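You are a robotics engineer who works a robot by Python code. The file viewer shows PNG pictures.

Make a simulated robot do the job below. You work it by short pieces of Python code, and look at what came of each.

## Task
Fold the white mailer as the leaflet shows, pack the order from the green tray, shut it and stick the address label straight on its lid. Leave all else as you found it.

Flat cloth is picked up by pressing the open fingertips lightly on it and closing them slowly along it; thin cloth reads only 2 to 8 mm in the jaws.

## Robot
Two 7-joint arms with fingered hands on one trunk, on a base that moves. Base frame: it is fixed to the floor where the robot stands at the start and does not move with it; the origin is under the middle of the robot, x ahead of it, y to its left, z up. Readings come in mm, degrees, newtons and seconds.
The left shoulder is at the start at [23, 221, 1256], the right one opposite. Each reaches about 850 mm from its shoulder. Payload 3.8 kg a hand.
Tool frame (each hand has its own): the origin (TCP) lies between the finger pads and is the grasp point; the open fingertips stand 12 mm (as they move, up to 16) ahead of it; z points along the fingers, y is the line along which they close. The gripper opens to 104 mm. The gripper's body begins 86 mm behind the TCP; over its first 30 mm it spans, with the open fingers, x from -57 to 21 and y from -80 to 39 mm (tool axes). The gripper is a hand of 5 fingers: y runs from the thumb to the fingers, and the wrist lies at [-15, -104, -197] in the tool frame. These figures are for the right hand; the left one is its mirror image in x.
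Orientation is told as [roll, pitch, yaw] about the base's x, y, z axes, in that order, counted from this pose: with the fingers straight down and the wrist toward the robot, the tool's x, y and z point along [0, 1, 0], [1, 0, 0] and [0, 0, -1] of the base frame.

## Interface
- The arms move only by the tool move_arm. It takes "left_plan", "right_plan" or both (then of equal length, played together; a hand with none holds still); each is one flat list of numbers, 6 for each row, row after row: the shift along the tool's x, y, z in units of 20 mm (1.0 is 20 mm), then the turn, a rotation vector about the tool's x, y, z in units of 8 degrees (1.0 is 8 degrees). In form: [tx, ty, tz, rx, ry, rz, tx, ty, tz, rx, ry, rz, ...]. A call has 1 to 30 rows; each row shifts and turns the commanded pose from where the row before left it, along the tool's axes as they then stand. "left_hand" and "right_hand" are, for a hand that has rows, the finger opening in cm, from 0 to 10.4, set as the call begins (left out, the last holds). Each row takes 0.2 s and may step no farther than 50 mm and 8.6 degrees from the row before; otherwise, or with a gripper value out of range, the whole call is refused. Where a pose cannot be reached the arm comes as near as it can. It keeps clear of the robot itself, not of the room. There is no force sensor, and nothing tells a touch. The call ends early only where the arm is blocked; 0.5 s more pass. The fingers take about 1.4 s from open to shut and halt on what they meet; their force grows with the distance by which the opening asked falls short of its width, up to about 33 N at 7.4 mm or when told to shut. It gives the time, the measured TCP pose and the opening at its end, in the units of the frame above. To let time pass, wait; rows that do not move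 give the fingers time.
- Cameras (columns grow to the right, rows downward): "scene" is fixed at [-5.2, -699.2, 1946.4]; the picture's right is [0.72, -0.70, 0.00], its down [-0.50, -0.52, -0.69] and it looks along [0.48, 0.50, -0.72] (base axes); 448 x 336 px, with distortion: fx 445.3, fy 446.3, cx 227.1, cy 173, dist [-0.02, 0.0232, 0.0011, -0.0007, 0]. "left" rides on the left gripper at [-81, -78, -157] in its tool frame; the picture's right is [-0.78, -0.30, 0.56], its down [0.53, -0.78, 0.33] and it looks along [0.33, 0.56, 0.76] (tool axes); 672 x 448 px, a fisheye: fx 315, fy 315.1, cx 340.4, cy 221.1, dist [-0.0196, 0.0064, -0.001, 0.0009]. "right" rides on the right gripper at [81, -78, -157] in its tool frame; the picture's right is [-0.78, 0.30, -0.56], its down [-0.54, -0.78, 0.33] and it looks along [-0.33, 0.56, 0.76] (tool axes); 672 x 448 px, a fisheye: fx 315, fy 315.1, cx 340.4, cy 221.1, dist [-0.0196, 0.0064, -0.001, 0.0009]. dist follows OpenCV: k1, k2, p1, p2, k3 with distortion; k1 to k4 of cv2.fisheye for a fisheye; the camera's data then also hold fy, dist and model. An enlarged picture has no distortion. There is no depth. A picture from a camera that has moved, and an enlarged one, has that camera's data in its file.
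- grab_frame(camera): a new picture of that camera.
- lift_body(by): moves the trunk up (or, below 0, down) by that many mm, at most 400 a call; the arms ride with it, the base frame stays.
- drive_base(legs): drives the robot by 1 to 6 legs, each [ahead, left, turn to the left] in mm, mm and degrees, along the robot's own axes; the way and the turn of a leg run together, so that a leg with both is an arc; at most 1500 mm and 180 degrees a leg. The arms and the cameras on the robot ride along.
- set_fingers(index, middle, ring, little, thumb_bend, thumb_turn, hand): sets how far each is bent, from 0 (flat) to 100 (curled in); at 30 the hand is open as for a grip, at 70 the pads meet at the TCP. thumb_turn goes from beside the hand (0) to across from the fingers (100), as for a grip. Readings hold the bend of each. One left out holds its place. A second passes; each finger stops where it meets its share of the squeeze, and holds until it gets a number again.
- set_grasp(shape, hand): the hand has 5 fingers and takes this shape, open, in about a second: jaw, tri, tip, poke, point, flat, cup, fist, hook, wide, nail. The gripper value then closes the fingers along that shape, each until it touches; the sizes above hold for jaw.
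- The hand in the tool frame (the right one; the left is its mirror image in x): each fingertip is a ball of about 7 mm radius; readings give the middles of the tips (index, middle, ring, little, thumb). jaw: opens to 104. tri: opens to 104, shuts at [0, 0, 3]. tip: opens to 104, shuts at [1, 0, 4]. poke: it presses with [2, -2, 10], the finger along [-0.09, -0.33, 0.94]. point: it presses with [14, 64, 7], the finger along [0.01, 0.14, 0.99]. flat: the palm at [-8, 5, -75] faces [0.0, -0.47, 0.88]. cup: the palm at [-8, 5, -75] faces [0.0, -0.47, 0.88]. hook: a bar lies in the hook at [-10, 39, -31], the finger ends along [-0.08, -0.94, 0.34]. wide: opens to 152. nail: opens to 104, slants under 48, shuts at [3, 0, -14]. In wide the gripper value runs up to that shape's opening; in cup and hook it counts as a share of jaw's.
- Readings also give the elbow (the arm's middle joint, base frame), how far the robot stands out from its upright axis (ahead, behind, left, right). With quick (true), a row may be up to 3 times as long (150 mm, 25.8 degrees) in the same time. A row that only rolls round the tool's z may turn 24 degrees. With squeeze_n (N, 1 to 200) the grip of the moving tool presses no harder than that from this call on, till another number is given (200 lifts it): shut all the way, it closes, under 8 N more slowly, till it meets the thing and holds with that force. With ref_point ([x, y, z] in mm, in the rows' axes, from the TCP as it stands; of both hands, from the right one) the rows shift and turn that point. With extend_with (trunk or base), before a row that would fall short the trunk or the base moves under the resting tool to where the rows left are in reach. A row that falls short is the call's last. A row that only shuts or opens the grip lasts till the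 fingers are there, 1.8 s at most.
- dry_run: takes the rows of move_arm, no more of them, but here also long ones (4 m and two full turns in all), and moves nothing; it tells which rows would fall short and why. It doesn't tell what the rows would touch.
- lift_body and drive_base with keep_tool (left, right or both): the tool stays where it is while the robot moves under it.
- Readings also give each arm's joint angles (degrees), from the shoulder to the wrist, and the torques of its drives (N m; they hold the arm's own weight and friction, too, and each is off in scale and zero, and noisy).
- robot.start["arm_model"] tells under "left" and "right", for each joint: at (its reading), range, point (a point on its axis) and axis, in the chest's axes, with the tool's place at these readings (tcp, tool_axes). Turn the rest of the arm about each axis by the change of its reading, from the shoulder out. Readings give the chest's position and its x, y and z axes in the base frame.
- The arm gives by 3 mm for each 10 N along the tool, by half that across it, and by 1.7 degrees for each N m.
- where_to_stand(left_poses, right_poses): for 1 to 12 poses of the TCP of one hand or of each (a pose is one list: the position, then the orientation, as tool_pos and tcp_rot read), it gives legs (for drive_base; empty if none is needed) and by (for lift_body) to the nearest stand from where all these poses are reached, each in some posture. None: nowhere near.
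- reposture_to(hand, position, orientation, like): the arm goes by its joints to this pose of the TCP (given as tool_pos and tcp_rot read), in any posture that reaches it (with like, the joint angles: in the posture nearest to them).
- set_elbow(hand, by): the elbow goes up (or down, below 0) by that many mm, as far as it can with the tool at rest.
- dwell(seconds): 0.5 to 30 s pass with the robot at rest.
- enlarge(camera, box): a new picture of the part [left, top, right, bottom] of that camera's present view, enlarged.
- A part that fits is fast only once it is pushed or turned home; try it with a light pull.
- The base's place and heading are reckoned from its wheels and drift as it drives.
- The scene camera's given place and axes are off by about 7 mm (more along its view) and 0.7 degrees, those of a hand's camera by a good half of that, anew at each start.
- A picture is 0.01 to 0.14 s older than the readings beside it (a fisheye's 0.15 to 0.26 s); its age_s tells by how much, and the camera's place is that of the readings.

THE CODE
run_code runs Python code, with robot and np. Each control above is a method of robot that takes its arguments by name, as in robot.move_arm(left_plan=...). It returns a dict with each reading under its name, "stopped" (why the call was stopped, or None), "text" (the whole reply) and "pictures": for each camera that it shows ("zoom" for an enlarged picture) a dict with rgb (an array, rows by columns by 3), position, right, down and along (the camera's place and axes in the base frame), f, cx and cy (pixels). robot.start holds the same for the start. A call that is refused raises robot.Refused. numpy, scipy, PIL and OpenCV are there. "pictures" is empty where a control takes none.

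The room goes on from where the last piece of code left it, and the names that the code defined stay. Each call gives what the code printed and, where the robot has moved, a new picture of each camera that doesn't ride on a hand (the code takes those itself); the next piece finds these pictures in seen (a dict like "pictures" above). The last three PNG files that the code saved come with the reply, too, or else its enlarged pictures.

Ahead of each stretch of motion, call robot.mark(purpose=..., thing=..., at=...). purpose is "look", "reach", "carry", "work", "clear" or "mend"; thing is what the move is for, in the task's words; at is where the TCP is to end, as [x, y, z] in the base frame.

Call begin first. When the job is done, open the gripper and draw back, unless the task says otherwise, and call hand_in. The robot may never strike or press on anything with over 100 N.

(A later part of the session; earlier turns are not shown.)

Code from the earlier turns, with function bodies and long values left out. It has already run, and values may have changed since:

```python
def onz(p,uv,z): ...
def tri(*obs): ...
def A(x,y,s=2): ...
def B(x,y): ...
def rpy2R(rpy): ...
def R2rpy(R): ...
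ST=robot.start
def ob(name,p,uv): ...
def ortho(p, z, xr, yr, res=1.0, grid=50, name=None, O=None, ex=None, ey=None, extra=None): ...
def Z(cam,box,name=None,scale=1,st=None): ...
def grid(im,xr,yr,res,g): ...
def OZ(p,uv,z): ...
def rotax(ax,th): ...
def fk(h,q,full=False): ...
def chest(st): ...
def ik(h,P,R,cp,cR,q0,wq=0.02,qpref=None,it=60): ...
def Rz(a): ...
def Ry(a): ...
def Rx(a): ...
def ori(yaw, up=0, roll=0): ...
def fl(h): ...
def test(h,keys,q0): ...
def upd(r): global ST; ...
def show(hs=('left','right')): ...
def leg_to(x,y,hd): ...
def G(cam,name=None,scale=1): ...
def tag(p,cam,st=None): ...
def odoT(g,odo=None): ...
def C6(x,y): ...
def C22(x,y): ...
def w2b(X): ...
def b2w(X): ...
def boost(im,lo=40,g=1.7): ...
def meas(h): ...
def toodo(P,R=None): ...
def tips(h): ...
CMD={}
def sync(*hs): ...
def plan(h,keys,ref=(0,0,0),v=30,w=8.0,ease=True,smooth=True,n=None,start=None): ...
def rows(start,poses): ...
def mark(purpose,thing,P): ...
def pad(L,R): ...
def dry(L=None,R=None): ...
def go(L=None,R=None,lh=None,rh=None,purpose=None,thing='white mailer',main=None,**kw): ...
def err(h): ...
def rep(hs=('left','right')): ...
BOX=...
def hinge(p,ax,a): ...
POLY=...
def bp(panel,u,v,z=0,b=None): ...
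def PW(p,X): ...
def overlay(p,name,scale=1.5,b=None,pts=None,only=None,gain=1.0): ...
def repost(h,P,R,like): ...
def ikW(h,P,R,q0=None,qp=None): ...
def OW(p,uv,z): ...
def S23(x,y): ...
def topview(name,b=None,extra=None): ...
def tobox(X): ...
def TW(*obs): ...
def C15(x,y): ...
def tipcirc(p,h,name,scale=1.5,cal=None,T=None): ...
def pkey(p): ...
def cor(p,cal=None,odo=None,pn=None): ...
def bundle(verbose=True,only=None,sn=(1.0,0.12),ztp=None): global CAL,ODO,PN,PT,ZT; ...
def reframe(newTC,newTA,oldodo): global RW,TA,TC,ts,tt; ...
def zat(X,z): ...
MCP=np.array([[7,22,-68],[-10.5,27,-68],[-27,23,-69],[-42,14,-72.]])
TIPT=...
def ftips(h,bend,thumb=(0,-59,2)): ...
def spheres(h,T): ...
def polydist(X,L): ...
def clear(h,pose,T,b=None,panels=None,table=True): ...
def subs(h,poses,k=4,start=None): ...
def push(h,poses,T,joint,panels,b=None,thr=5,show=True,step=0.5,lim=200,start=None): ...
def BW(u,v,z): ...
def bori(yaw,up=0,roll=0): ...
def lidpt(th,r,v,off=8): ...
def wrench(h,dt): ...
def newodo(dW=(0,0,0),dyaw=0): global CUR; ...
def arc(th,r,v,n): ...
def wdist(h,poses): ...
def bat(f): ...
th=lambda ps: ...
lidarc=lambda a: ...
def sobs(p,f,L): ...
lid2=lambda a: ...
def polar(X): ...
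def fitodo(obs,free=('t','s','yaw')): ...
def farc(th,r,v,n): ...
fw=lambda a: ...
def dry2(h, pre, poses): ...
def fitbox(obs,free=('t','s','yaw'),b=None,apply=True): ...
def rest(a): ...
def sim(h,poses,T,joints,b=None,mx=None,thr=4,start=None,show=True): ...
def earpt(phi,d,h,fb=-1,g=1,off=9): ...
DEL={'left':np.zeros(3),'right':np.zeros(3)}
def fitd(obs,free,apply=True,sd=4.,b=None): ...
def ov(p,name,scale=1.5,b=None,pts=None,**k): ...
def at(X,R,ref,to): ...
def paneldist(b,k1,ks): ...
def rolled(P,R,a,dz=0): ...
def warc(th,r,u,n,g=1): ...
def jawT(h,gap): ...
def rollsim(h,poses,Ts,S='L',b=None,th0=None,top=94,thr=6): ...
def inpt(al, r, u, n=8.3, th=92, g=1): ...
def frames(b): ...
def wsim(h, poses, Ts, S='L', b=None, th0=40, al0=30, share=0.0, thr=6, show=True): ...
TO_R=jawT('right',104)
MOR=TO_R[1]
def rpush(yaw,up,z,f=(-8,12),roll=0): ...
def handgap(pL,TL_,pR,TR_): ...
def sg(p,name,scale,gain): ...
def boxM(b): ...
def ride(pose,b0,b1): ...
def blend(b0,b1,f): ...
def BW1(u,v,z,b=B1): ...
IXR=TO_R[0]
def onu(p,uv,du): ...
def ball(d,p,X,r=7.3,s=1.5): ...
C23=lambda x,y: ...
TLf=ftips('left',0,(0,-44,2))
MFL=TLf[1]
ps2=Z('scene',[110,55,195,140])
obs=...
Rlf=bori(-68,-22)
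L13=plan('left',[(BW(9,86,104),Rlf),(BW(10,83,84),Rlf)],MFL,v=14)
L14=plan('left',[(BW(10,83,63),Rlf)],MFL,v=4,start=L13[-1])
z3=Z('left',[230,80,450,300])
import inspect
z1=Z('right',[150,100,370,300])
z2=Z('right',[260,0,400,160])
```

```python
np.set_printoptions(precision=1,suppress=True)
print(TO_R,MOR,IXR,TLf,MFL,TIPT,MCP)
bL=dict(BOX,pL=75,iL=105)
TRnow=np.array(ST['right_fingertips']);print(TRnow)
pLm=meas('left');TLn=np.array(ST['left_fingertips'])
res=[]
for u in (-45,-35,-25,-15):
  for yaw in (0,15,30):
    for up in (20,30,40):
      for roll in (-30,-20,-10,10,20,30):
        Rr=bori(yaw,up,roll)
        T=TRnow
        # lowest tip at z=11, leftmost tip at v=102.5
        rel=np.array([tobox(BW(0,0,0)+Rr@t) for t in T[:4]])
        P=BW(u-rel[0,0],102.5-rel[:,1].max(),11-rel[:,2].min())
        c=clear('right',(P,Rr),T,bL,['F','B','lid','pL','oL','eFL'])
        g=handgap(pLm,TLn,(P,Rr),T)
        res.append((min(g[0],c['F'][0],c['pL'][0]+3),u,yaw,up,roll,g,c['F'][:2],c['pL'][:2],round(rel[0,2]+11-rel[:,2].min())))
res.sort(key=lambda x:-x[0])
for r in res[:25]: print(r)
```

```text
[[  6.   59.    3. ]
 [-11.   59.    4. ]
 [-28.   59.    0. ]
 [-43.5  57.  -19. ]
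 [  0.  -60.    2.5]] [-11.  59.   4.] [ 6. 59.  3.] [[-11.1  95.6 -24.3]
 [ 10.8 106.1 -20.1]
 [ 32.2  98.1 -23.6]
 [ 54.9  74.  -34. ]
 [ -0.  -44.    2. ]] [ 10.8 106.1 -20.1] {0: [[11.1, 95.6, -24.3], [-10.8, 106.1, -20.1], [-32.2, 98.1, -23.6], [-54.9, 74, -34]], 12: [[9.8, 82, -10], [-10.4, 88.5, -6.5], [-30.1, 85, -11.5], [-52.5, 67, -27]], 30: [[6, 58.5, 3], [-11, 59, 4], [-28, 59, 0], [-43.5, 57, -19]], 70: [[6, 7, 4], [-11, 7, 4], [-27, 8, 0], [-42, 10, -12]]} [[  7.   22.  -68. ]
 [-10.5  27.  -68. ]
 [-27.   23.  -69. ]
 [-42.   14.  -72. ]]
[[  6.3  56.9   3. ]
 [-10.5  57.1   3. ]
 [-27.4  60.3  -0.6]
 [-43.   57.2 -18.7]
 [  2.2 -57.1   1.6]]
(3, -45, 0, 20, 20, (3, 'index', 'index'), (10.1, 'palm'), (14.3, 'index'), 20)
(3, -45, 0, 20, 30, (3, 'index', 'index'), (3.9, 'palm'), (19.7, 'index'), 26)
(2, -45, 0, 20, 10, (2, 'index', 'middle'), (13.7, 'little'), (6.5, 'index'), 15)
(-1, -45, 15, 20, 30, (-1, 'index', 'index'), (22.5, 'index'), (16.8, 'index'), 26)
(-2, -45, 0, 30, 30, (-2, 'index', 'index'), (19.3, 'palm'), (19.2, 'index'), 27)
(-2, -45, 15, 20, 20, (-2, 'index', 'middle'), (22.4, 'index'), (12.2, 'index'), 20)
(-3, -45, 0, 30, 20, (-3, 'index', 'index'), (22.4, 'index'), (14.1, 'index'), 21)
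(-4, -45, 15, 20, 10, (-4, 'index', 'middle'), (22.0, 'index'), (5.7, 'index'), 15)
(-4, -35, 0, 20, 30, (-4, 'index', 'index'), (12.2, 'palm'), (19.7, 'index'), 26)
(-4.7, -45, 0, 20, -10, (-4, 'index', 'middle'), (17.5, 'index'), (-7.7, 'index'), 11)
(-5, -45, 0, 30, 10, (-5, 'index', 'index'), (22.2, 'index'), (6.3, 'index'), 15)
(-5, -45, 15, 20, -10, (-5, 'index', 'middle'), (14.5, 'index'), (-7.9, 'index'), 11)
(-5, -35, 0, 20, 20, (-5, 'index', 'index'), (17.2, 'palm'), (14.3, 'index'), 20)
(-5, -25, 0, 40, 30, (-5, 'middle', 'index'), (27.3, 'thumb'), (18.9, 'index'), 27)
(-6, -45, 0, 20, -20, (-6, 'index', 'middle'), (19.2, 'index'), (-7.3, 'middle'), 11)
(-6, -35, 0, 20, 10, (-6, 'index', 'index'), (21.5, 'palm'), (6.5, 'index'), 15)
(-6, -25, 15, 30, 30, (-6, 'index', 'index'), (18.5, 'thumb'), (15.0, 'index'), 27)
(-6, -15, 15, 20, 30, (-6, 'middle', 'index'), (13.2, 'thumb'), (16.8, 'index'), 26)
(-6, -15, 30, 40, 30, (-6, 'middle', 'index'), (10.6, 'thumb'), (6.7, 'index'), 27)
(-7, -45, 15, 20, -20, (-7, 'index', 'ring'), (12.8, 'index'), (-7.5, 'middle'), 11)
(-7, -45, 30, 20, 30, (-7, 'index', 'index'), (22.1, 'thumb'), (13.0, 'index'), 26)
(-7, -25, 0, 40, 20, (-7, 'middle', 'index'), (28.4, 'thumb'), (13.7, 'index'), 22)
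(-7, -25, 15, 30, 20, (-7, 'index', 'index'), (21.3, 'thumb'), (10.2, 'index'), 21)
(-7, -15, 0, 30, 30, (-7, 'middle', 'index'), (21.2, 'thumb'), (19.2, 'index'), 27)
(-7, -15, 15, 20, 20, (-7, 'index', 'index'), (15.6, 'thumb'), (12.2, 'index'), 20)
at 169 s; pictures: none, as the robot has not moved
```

```python
res=[]
for bend in (31,12,0):
 T=TRnow if bend==31 else ftips('right',bend,TRnow[4])
 for u in (-58,-52,-45,-35):
  for yaw in (-15,0,15,30,45,60):
    for up in (0,8,15,22,30):
      for roll in (0,10,20,30):
        Rr=bori(yaw,up,roll)
        rel=np.array([tobox(BW(0,0,0)+Rr@t) for t in T[:4]])
        P=BW(u-rel[0,0],102.5-rel[:,1].max(),11-rel[:,2].min())
        c=clear('right',(P,Rr),T,bL,['F','pL','base'])
        g=handgap(pLm,TLn,(P,Rr),T)
        res.append((min(g[0],c['F'][0],c['pL'][0]+3,c['table'][0]+8),bend,u,yaw,up,roll,g,c['F'][:2],c['pL'][:2],c['table'],round(rel[0,2]+11-rel[:,2].min())))
res.sort(key=lambda x:-x[0])
for r in [r for r in res if r[1]==31][:12]: print(r)
for r in [r for r in res if r[1]!=31][:8]: print(r)
```

```text
(8.3, 31, -58, 15, 15, 20, (9, 'index', 'middle'), (8.3, 'palm'), (13.2, 'index'), (3.7, 'ring'), 20)
(8, 31, -58, 0, 30, 20, (8, 'index', 'index'), (9.5, 'index'), (14.1, 'index'), (3.7, 'ring'), 21)
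(7.9, 31, -58, 0, 30, 30, (9, 'index', 'index'), (7.9, 'palm'), (19.2, 'index'), (3.7, 'ring'), 27)
(7.4, 31, -52, 0, 22, 20, (8, 'index', 'index'), (7.4, 'little'), (14.2, 'index'), (3.7, 'ring'), 21)
(7, 31, -58, 15, 22, 30, (7, 'index', 'middle'), (9.6, 'index'), (16.4, 'index'), (3.7, 'ring'), 26)
(6, 31, -58, 0, 30, 10, (6, 'index', 'middle'), (9.4, 'index'), (6.3, 'index'), (3.7, 'ring'), 15)
(6, 31, -58, 30, 8, 20, (6, 'index', 'middle'), (6.9, 'index'), (13.6, 'index'), (3.7, 'ring'), 20)
(6, 31, -58, 30, 8, 30, (6, 'index', 'middle'), (9.6, 'index'), (17.1, 'index'), (3.7, 'ring'), 25)
(6, 31, -52, 0, 22, 10, (6, 'index', 'middle'), (10.7, 'little'), (6.5, 'index'), (3.7, 'ring'), 15)
(6, 31, -52, 15, 15, 30, (6, 'index', 'middle'), (10.2, 'palm'), (17.8, 'index'), (3.7, 'ring'), 26)
(5.6, 31, -58, 0, 22, 10, (11, 'index', 'middle'), (5.6, 'little'), (6.5, 'index'), (3.7, 'ring'), 15)
(5.1, 31, -58, 15, 15, 30, (10, 'index', 'middle'), (5.1, 'palm'), (17.8, 'index'), (3.7, 'ring'), 26)
(11.7, 12, -52, 15, 30, 30, (13, 'index', 'middle'), (12.2, 'little'), (19.0, 'index'), (3.7, 'ring'), 31)
(11.7, 0, -52, 45, 30, 30, (15, 'index', 'middle'), (15.1, 'index'), (22.1, 'index'), (3.7, 'ring'), 34)
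(11.7, 0, -52, 60, 22, 20, (13, 'index', 'middle'), (12.1, 'thumb'), (26.2, 'index'), (3.7, 'ring'), 27)
(11.7, 0, -45, 30, 30, 30, (18, 'index', 'middle'), (12.3, 'index'), (21.8, 'index'), (3.7, 'ring'), 34)
(11.7, 0, -45, 45, 22, 30, (16, 'index', 'middle'), (14.9, 'index'), (24.6, 'index'), (3.7, 'ring'), 34)
(11.7, 0, -35, 30, 22, 30, (14, 'index', 'index'), (12.1, 'index'), (23.7, 'index'), (3.7, 'ring'), 34)
(11.7, 0, -35, 30, 30, 20, (12, 'index', 'index'), (16.8, 'index'), (21.1, 'index'), (3.7, 'ring'), 28)
(11.7, 0, -35, 45, 15, 30, (14, 'index', 'index'), (16.1, 'index'), (26.4, 'index'), (3.7, 'ring'), 34)
at 169 s; pictures: none, as the robot has not moved
```

```python
keys=[(BW(-12,36,16),bori(0,24,5)),(BW(-46,58,21),bori(0,23,18)),(BW(-51,80,21),bori(0,23,20)),(BW(-51,97,21),None),(BW(-51,104,21),None)]
Rp=plan('right',keys,IXR,v=12,w=5)
for ps in Rp:
    c=clear('right',ps,TO_R,bL,['F','pL','base']);print(np.round(tobox(ps[0]+ps[1]@IXR)),c['F'][:2],c['base'][:2],handgap(pLm,TLn,ps,TO_R))
Lp=plan('left',[(BW(10,83,56),None)],MFL,v=1.5,ease=False)
print(len(Rp),len(Lp));dry(Lp,Rp);print(wdist('right',Rp))
```

```text
[-5. 33.  8.] (14.7, 'thumb') (-3.2, 'middle') (33, 'middle', 'index')
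[-12.  36.  16.] (25.0, 'thumb') (3.8, 'middle') (34, 'middle', 'index')
[-23.  40.  19.] (34.7, 'thumb') (5.0, 'middle') (33, 'index', 'index')
[-33.  45.  20.] (27.9, 'little') (5.5, 'middle') (31, 'index', 'index')
[-43.  52.  21.] (18.1, 'little') (4.4, 'ring') (29, 'index', 'index')
[-47.  63.  21.] (12.7, 'little') (2.9, 'ring') (24, 'index', 'index')
[-49.  74.  21.] (11.9, 'little') (2.3, 'ring') (17, 'index', 'index')
[-51.  85.  21.] (7.8, 'little') (2.1, 'ring') (13, 'index', 'index')
[-51.  97.  21.] (8.3, 'little') (2.1, 'ring') (9, 'index', 'index')
[-51. 103.  21.] (8.3, 'little') (2.1, 'ring') (8, 'index', 'index')
10 5
dry 10 rows: every row is in reach
left fingertips at the last pose, as now bent (base frame): [[741.0, 507.0, 906.0], [761.0, 493.0, 905.0], [785.0, 498.0, 908.0], [808.0, 520.0, 910.0], [769.0, 612.0, 833.0]]
right fingertips at the last pose, as now bent (base frame): [[720.0, 542.0, 870.0], [711.0, 529.0, 865.0], [706.0, 513.0, 861.0], [699.0, 493.0, 873.0], [620.0, 580.0, 913.0]]
[505 489 473 461 450 447 451 456 463 468]
at 169 s; pictures: scene
```

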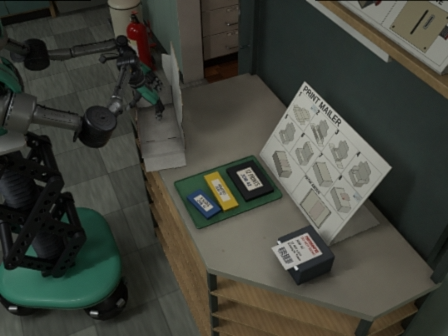

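```python
keys=[(BW(-3,33,12),bori(0,25,1)),(BW(-14,37,19),bori(0,24,6)),(BW(-46,58,23),bori(0,23,18)),(BW(-51,80,23),bori(0,23,20)),(BW(-51,97,23),None),(BW(-51,104,23),None)]
Rp=plan('right',keys,IXR,v=14,w=6)
Lp=plan('left',[(BW(10,83,56),None)],MFL,v=1.5,ease=False)
go(Lp,Rp,rh=10.4,purpose='work',thing='white mailer: left inner panel, tabs into the slots',main='right',squeeze_n=200)
rep()
print(np.round(tobox(tips('right')),1),np.round(tobox(tips('left')),1))
pR=G('right','r.png',1.5);pL=G('left','l.png',1.5)
```

```text
t 171.2 stopped None chest [207.9, 614.8, 1258.3]
left W [84.6 27.9  4.9] [  1.4 -23.8 -81.3] err [ 2.4 -2.   7.3] [-1.6 -1.6 -0.1] gap 115.9 bend [1.0, 0.0, 0.0, 0.0, 3.0, 100.0]
   q [32.7, 23.8, -19.7, 62.4, 90.6, -76.1, -86.9] tq [6.51, 4.94, 0.93, -0.26, -2.08, 0.24, 0.27]
   tipsW [[84.1, -50.8, 66.1], [108.6, -58.4, 67.8], [127.3, -47.7, 72.8], [145.4, -18.2, 70.8], [80.6, 55.2, -11.4]]
right W [ -2.5 -27.   44.3] [21.6 21.5 -4.3] err [-0.5 -0.  -0.9] [ 0.  -0.   0.1] gap 95.5 bend [31.0, 30.0, 30.0, 30.0, 35.0, 97.0]
   q [52.1, 18.6, -70.0, 94.5, 41.7, -74.8, 83.1] tq [13.91, -3.11, 5.51, 4.8, -0.29, 0.45, -0.03]
   tipsW [[52.9, -24.6, 22.9], [48.5, -40.1, 15.9], [47.4, -56.1, 13.5], [47.7, -77.7, 24.8], [-57.4, -22.5, 65.4]]
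[[ -50.7  103.1   22.9]
 [ -51.7   87.1   15.9]
 [ -49.3   71.2   13.5]
 [ -44.3   50.2   24.8]
 [-158.9   81.1   65.4]] [[-14.6  84.4  66.1]
 [ 10.9  82.3  67.8]
 [ 26.8  96.8  72.8]
 [ 38.1 129.6  70.8]
 [-41.2 187.1 -11.4]]
at 172 s; pictures: scene, r.png, l.png
```

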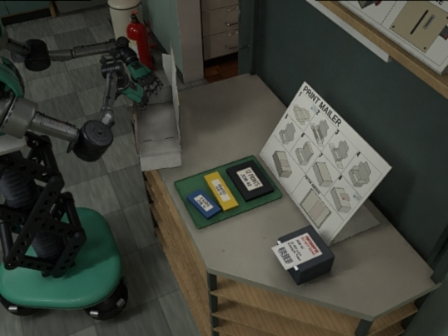

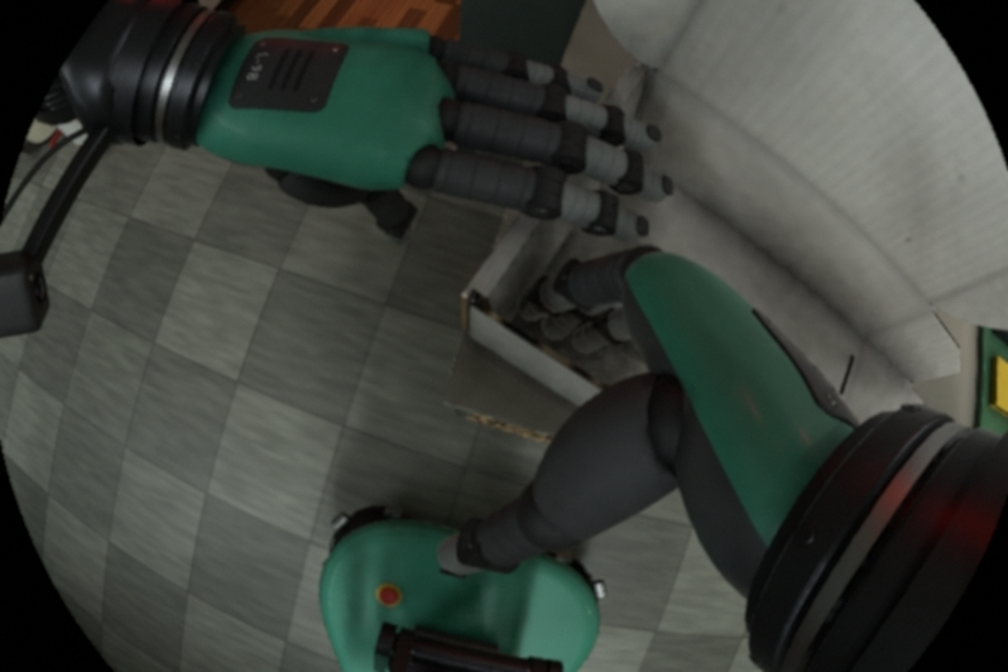

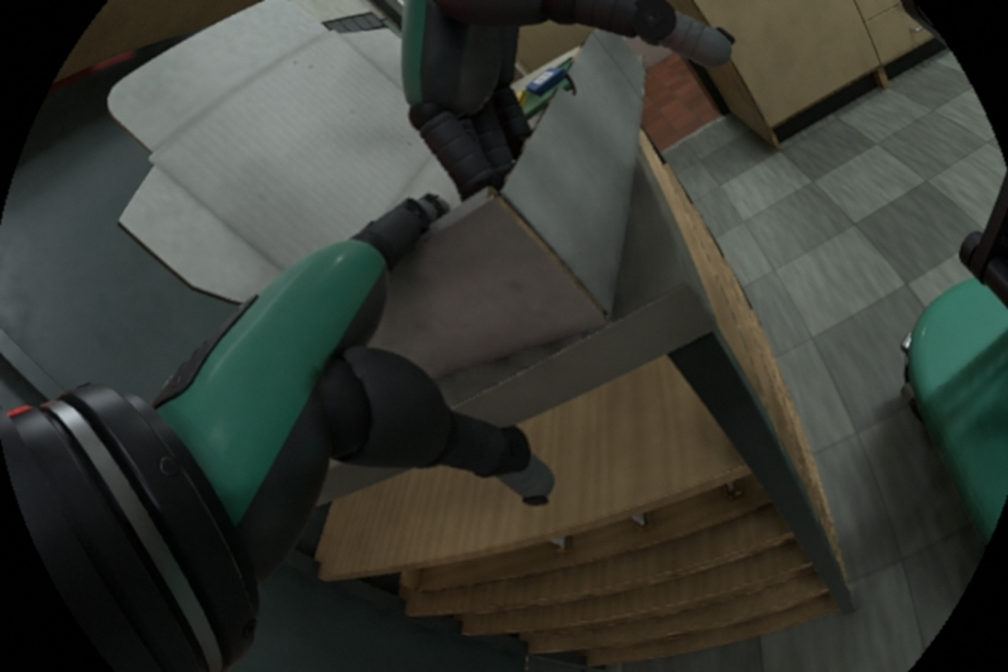

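```python
z1=Z('right',[295,120,415,240]);sg(z1,'z1.png',1.5,2.2)
z2=Z('right',[370,20,470,160]);sg(z2,'z2.png',1.5,2.0)
z3=Z('left',[270,90,430,230]);sg(z3,'z3.png',1.5,1.8)
```

```text
at 177 s; pictures: z1.png, z2.png, z3.png
```

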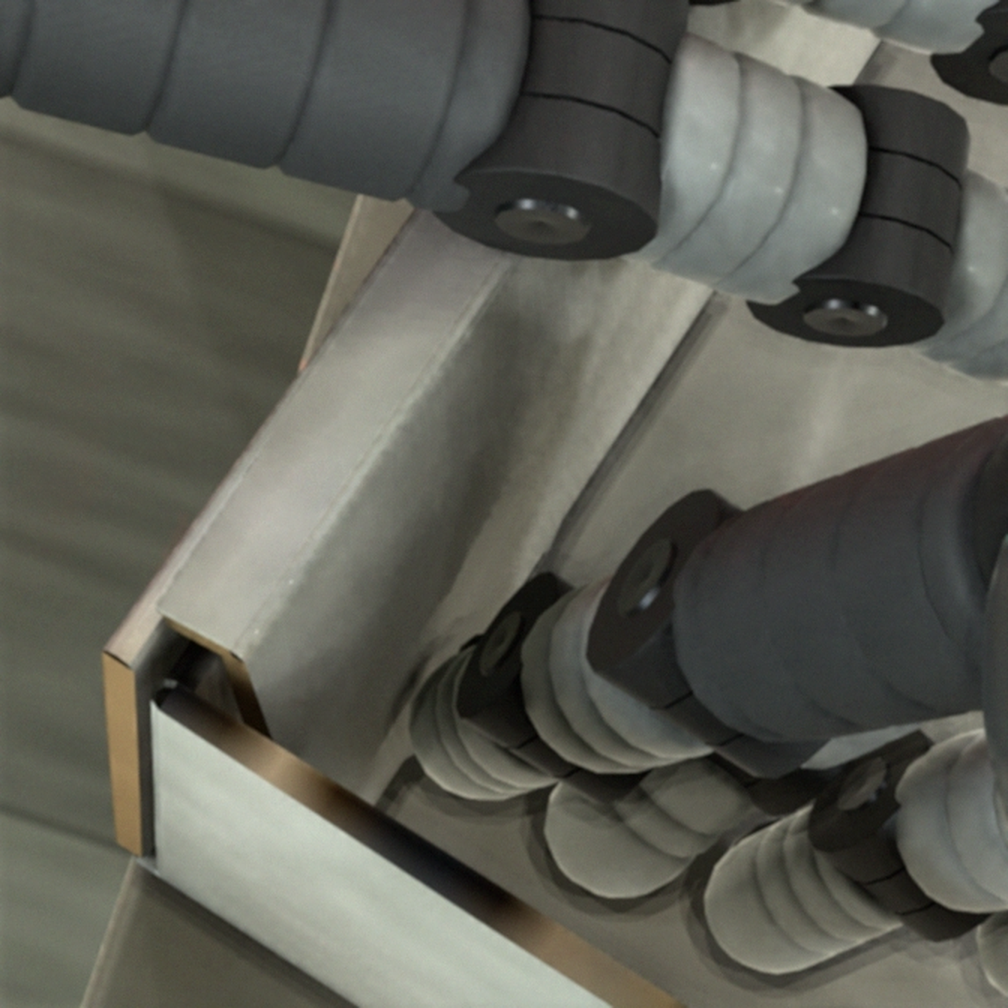

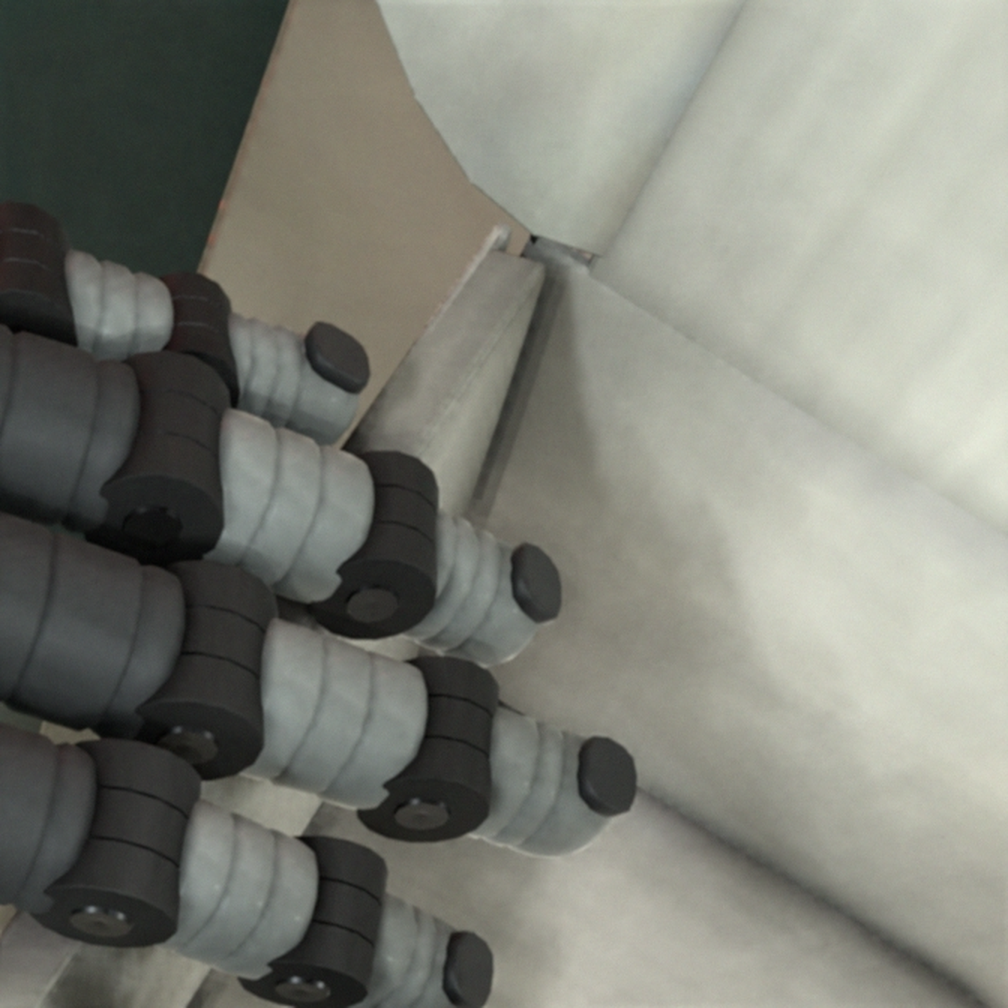

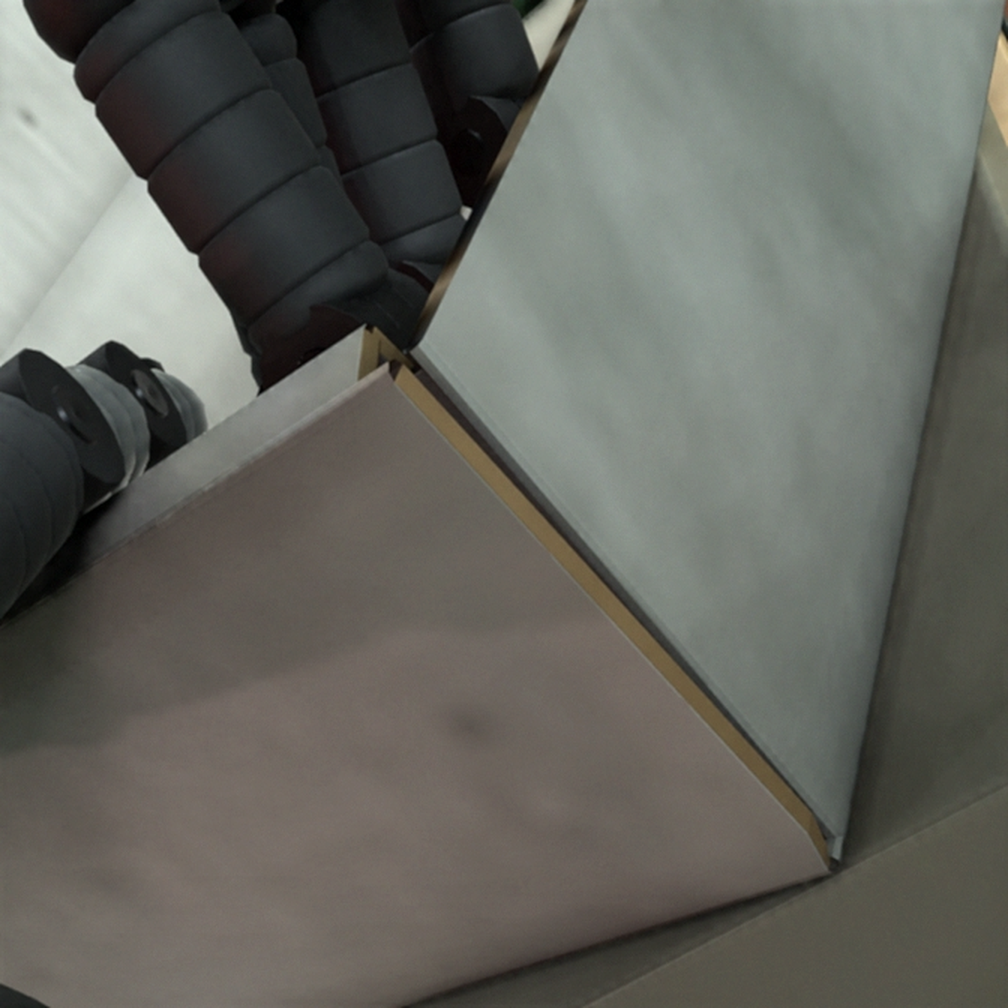

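```python
z1=Z('right',[295,120,415,240]);z3=Z('left',[270,90,430,230])
b9=dict(BOX,pL=90,iL=90,oL=90)
ov(z1,'z1o.png',1.5,b=b9,gain=2.2,only=['oL','pL','iL','F'])
ov(z3,'z3o.png',1.5,b=b9,gain=1.8,only=['oL','pL','iL','F'])
z4=Z('left',[305,112,350,152]);sg(z4,'z4.png',1.5,2.0)
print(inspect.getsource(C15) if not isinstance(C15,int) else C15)
rep()
```

```text
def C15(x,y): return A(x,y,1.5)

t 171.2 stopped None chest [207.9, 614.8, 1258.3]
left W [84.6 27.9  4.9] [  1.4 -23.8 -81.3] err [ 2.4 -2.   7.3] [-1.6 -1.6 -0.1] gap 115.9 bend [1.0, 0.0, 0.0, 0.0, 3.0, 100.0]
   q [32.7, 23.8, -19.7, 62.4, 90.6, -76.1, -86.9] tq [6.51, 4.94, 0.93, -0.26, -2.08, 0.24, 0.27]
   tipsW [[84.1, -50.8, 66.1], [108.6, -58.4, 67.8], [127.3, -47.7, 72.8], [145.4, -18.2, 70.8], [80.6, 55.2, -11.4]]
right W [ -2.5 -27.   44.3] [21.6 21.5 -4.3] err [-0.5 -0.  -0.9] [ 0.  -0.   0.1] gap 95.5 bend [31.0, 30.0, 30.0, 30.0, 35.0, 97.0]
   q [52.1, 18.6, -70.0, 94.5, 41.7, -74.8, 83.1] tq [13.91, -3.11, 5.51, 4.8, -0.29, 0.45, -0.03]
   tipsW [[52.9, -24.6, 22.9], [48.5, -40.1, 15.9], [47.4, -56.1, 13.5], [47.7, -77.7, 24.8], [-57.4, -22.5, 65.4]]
at 181 s; pictures: z1o.png, z3o.png, z4.png
```

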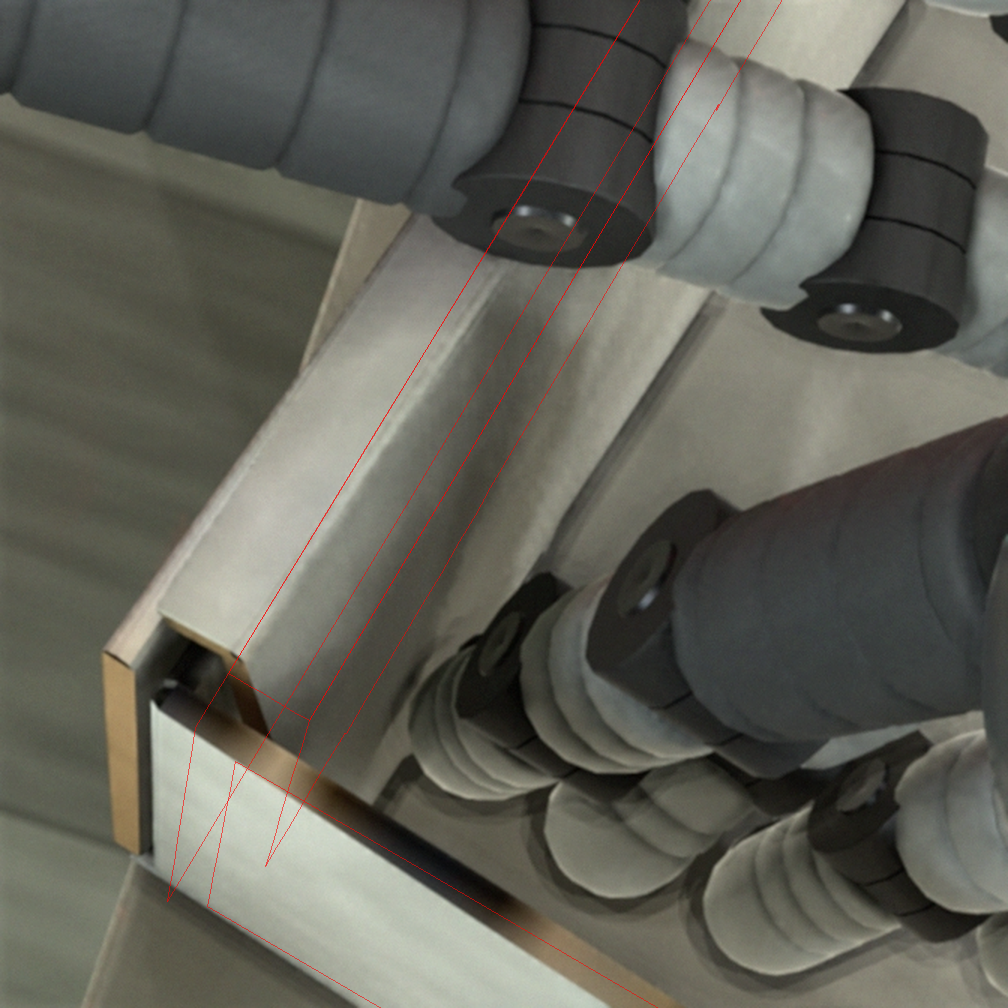

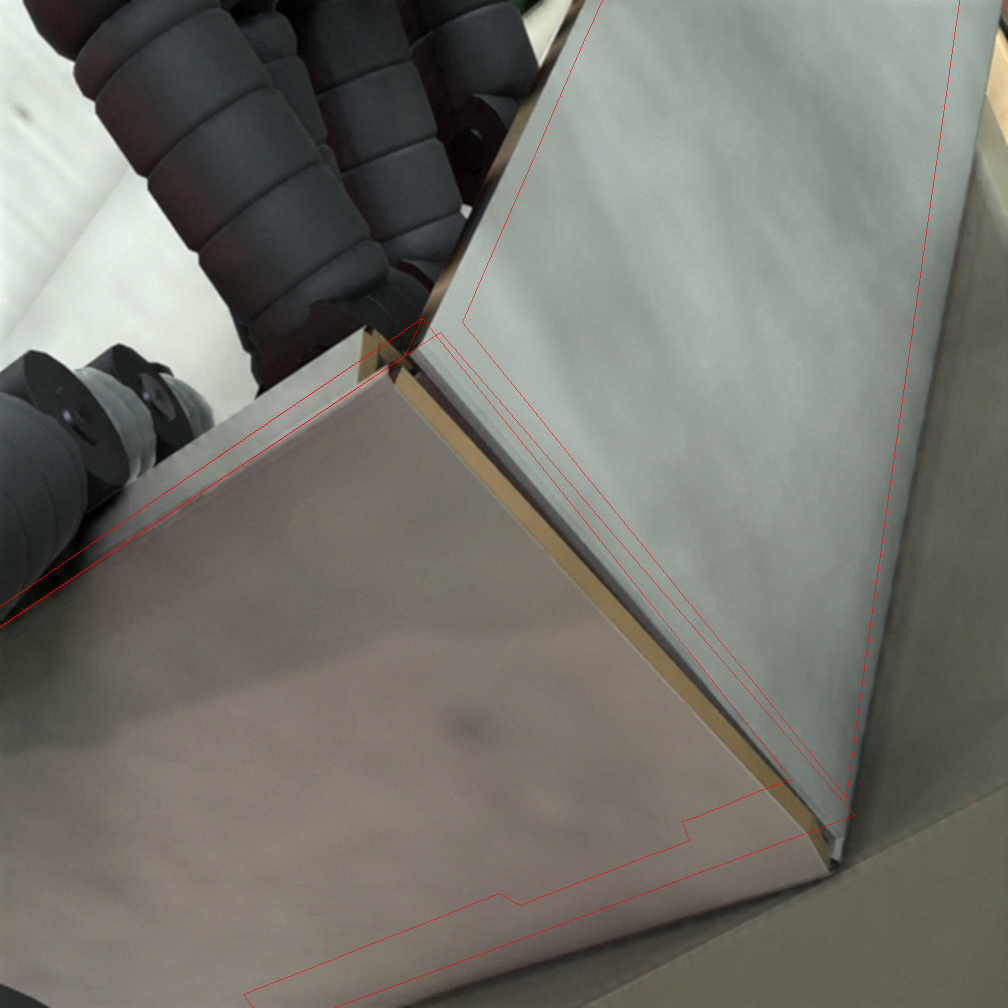

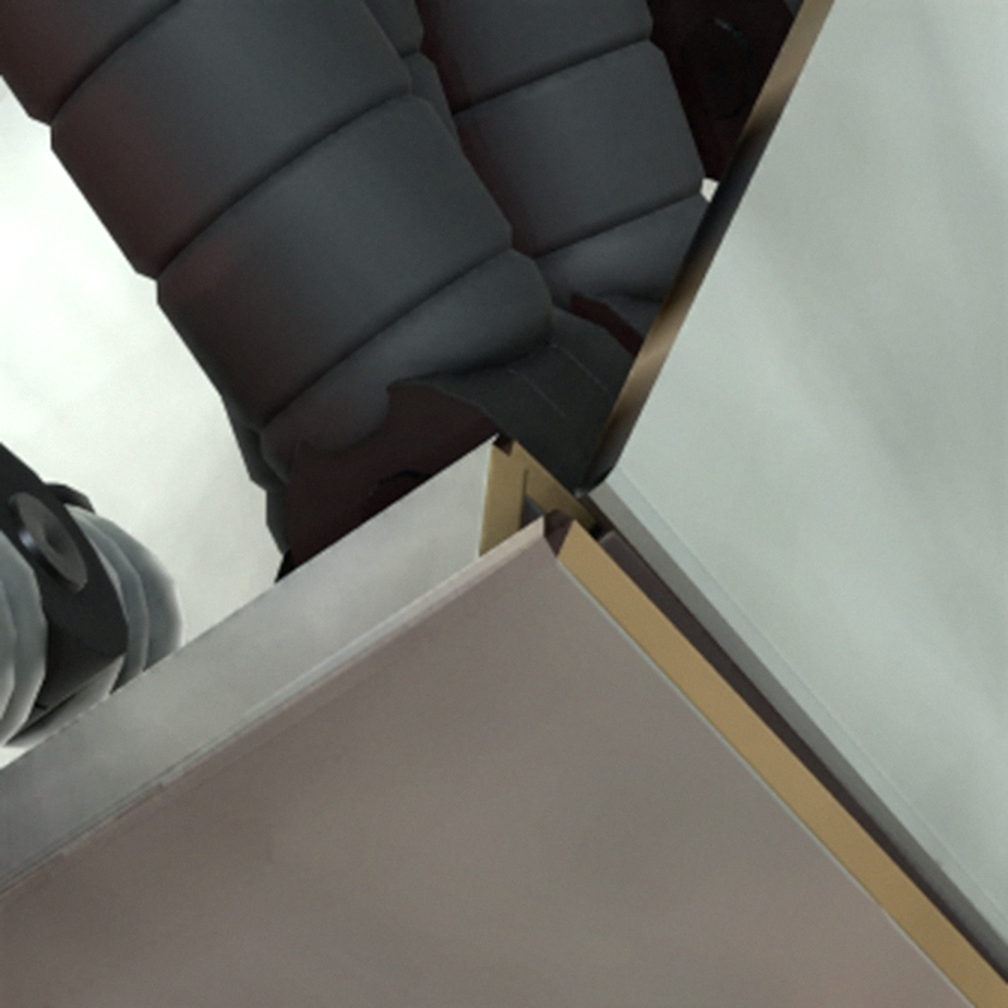

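```python
obs=sobs(z1,C15,[(118,658,'oL',-76.5,188),(128,855,'oL',-76.5,117.5),(165,618,'pL',-72,188),(236,660,'pL',-72,194.5),(160,700,'F',-144,114),(160,870,'F',-75,114)])
obs+=sobs(z3,C15,[(397,370,'oL',-76.5,188),(832,866,'oL',-76.5,117.5),(372,332,'pL',-72,194.5),(415,350,'F',-144,114)])
b=fitd(obs,['t','s','yaw','oL','pL','F'],apply=True,b=dict(BOX))
for iL in (95,100,105,110,115):
    bb=dict(BOX,iL=iL)
    print(iL,[np.round(PW(z1,bp('iL',u,262,b=bb)-DEL['right'])[0]*1.5).tolist() for u in (-69,-25,25)],np.round(tobox(bp('iL',-40,265,b=bb)),1))
print(np.round(tobox(tips('right')),1))
ov(z1,'z1o.png',1.5,b=dict(BOX,iL=105),gain=2.2,only=['oL','pL','iL','F'])
```

```text
{'t': 63.3, 's': -135.1, 'yaw': -21.2, 'oL': 89.6, 'pL': 76.2, 'F': 88.7} hand offsets {'left': array([-0.1, -1.1,  0.6]), 'right': array([0.1, 1.1, 0.7])} res [0.8 1.7 1.1 0.4 1.1 0.6 1.7 0.5 0.2 1.2]
95 [[306.0, 895.0], [583.0, 555.0], [874.0, 199.0]] [-39.8  99.8   4.3]
100 [[257.0, 858.0], [536.0, 521.0], [827.0, 167.0]] [-39.8 105.8   3.6]
105 [[209.0, 820.0], [489.0, 484.0], [782.0, 133.0]] [-39.8 112.    3.4]
110 [[161.0, 781.0], [443.0, 447.0], [738.0, 97.0]] [-39.8 118.1   3.7]
115 [[114.0, 740.0], [398.0, 407.0], [696.0, 58.0]] [-39.8 124.1   4.6]
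[[ -49.6   99.2   22.9]
 [ -48.2   83.2   15.9]
 [ -43.4   67.9   13.5]
 [ -35.3   47.8   24.8]
 [-153.3   61.3   65.4]]
at 181 s; pictures: z1o.png
```

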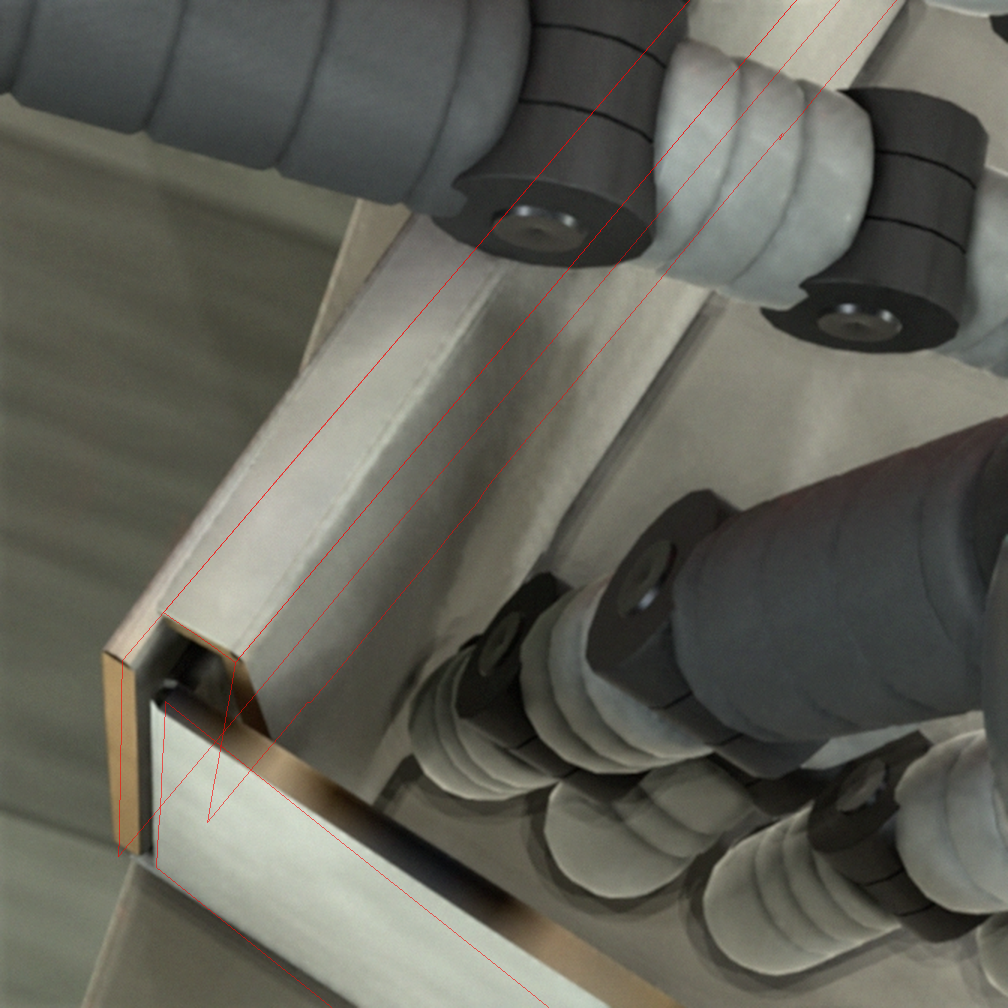

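```python
BOX.update(t=80,s=-136.3,yaw=-12.6)
z2=Z('right',[370,20,470,160])
obs2=obs+sobs(z2,C15,[(500,232,'oL',76.5,188),(497,252,'pL',72,188),(541,263,'pL',72,194.5),(596,260,'lid',145,106)])
b=fitd(obs2,['t','s','yaw','oL','pL','F','B'],apply=True,b=dict(BOX))
for iL in (95,100,105,110,115):
    bb=dict(BOX,iL=iL)
    print(iL,[np.round(PW(z1,bp('iL',u,262,b=bb)-DEL['right'])[0]*1.5).tolist() for u in (-69,-25,25)],np.round(tobox(bp('iL',-40,265,b=bb)),1))
print(np.round(tobox(tips('right')),1))
ov(z1,'z1o.png',1.5,b=dict(BOX,iL=100),gain=2.2,only=['oL','pL','iL','F'])
ov(z3,'z3o.png',1.5,b=dict(BOX,iL=100),gain=1.8,only=['oL','pL','iL','F'])
```

```text
{'t': 76.8, 's': -131.6, 'yaw': -15.4, 'oL': 90.0, 'pL': 74.1, 'F': 88.6, 'B': 85.6} hand offsets {'left': array([-0.3, -0.9,  0.8]), 'right': array([ 0.3,  0.9, -0.2])} res [1.5 2.1 0.8 0.8 1.  0.8 1.2 0.7 1.3 1.4 2.2 1.7 1.2 0.3]
95 [[331.0, 891.0], [571.0, 523.0], [823.0, 139.0]] [-39.8  97.3   4.8]
100 [[278.0, 859.0], [520.0, 494.0], [773.0, 112.0]] [-39.8 103.3   3.9]
105 [[226.0, 826.0], [469.0, 463.0], [724.0, 83.0]] [-39.8 109.4   3.6]
110 [[174.0, 792.0], [420.0, 430.0], [677.0, 51.0]] [-39.8 115.5   3.7]
115 [[122.0, 757.0], [371.0, 395.0], [630.0, 17.0]] [-39.8 121.6   4.4]
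[[ -51.4   96.8   22.9]
 [ -51.6   80.7   15.9]
 [ -48.3   65.    13.5]
 [ -42.4   44.3   24.8]
 [-158.3   69.6   65.4]]
at 183 s; pictures: z1o.png, z3o.png
```

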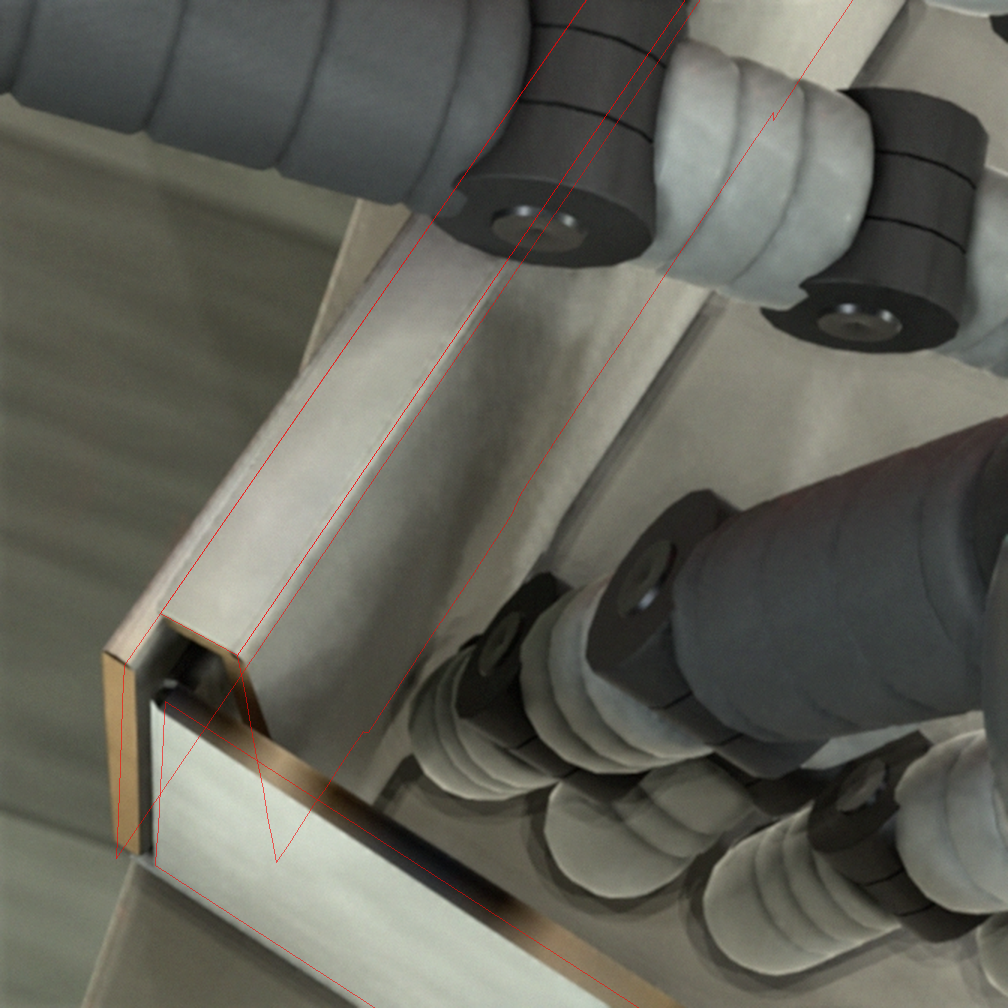

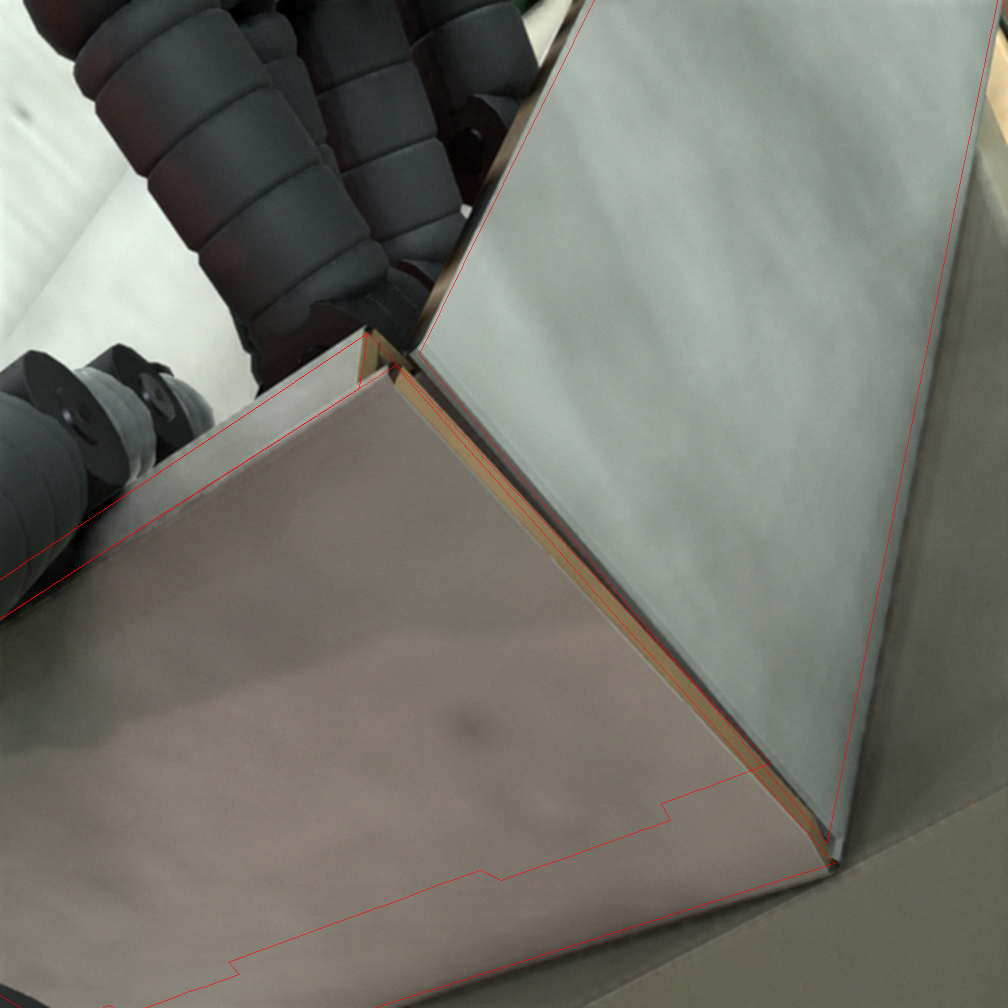

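```python
BOX.update(pL=84,iL=88)
cR=tobox(CMD['right'][0]+CMD['right'][1]@IXR);print(cR)
cL=CMD['left'][0]+CMD['left'][1]@MFL
Rp=plan('right',[(BW(cR[0],105.5,23),None)],IXR,v=3,ease=False)
Lp=plan('left',[(cL+[0,0,3],None)],MFL,v=3,ease=False)
print(handgap(meas('left'),TLn,Rp[-1],TO_R),len(Rp))
go(Lp,Rp,purpose='work',thing='white mailer: left inner panel, tabs into the slots',main='right')
rep()
print(np.round(tobox(tips('right')),1),np.round(tobox(tips('left')),1))
z1=Z('right',[295,120,415,240]);sg(z1,'z1.png',1.5,2.2)
z3=Z('left',[270,90,430,230]);ov(z3,'z3o.png',1.5,gain=1.8,only=['oL','pL','iL','F'])
```

```text
[-51.3  97.1  23. ]
(4, 'index', 'middle') 3
t 184.7 stopped None chest [208.3, 614.7, 1258.5]
left W [83.6 27.9  7.9] [  1.2 -23.5 -80.9] err [ 1.5 -2.   7.3] [-1.3 -1.3  0.2] gap 115.5 bend [1.0, 0.0, 0.0, 0.0, 3.0, 100.0]
   q [32.6, 24.0, -19.7, 63.1, 90.4, -76.1, -86.0] tq [7.14, 4.75, 1.0, 0.46, -1.89, -0.13, 0.22]
   tipsW [[83.9, -51.1, 68.7], [108.7, -58.8, 69.1], [126.6, -45.8, 68.9], [145.5, -18.4, 72.0], [79.4, 55.3, -8.3]]
right W [ -0.  -21.2  44. ] [21.6 21.6 -4.4] err [-0.4 -1.7 -1.2] [ 0.   0.1 -0. ] gap 96.8 bend [31.0, 30.0, 30.0, 30.0, 35.0, 97.0]
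   q [52.4, 17.3, -70.1, 92.9, 41.5, -74.7, 83.0] tq [14.15, -3.88, 5.47, 5.22, -0.24, 0.69, 0.07]
   tipsW [[53.1, -19.4, 21.9], [50.9, -34.4, 15.5], [50.8, -50.4, 12.6], [50.0, -72.0, 24.4], [-54.9, -16.6, 65.2]]
[[ -52.6  101.9   21.9]
 [ -50.8   86.9   15.5]
 [ -46.6   71.4   12.6]
 [ -41.6   50.4   24.4]
 [-157.5   75.9   65.2]] [[-14.5  79.5  68.7]
 [ 11.5  78.7  69.1]
 [ 25.3  95.9  68.9]
 [ 36.3 127.3  72. ]
 [-47.  180.9  -8.3]]
at 186 s; pictures: scene, z1.png, z3o.png
```

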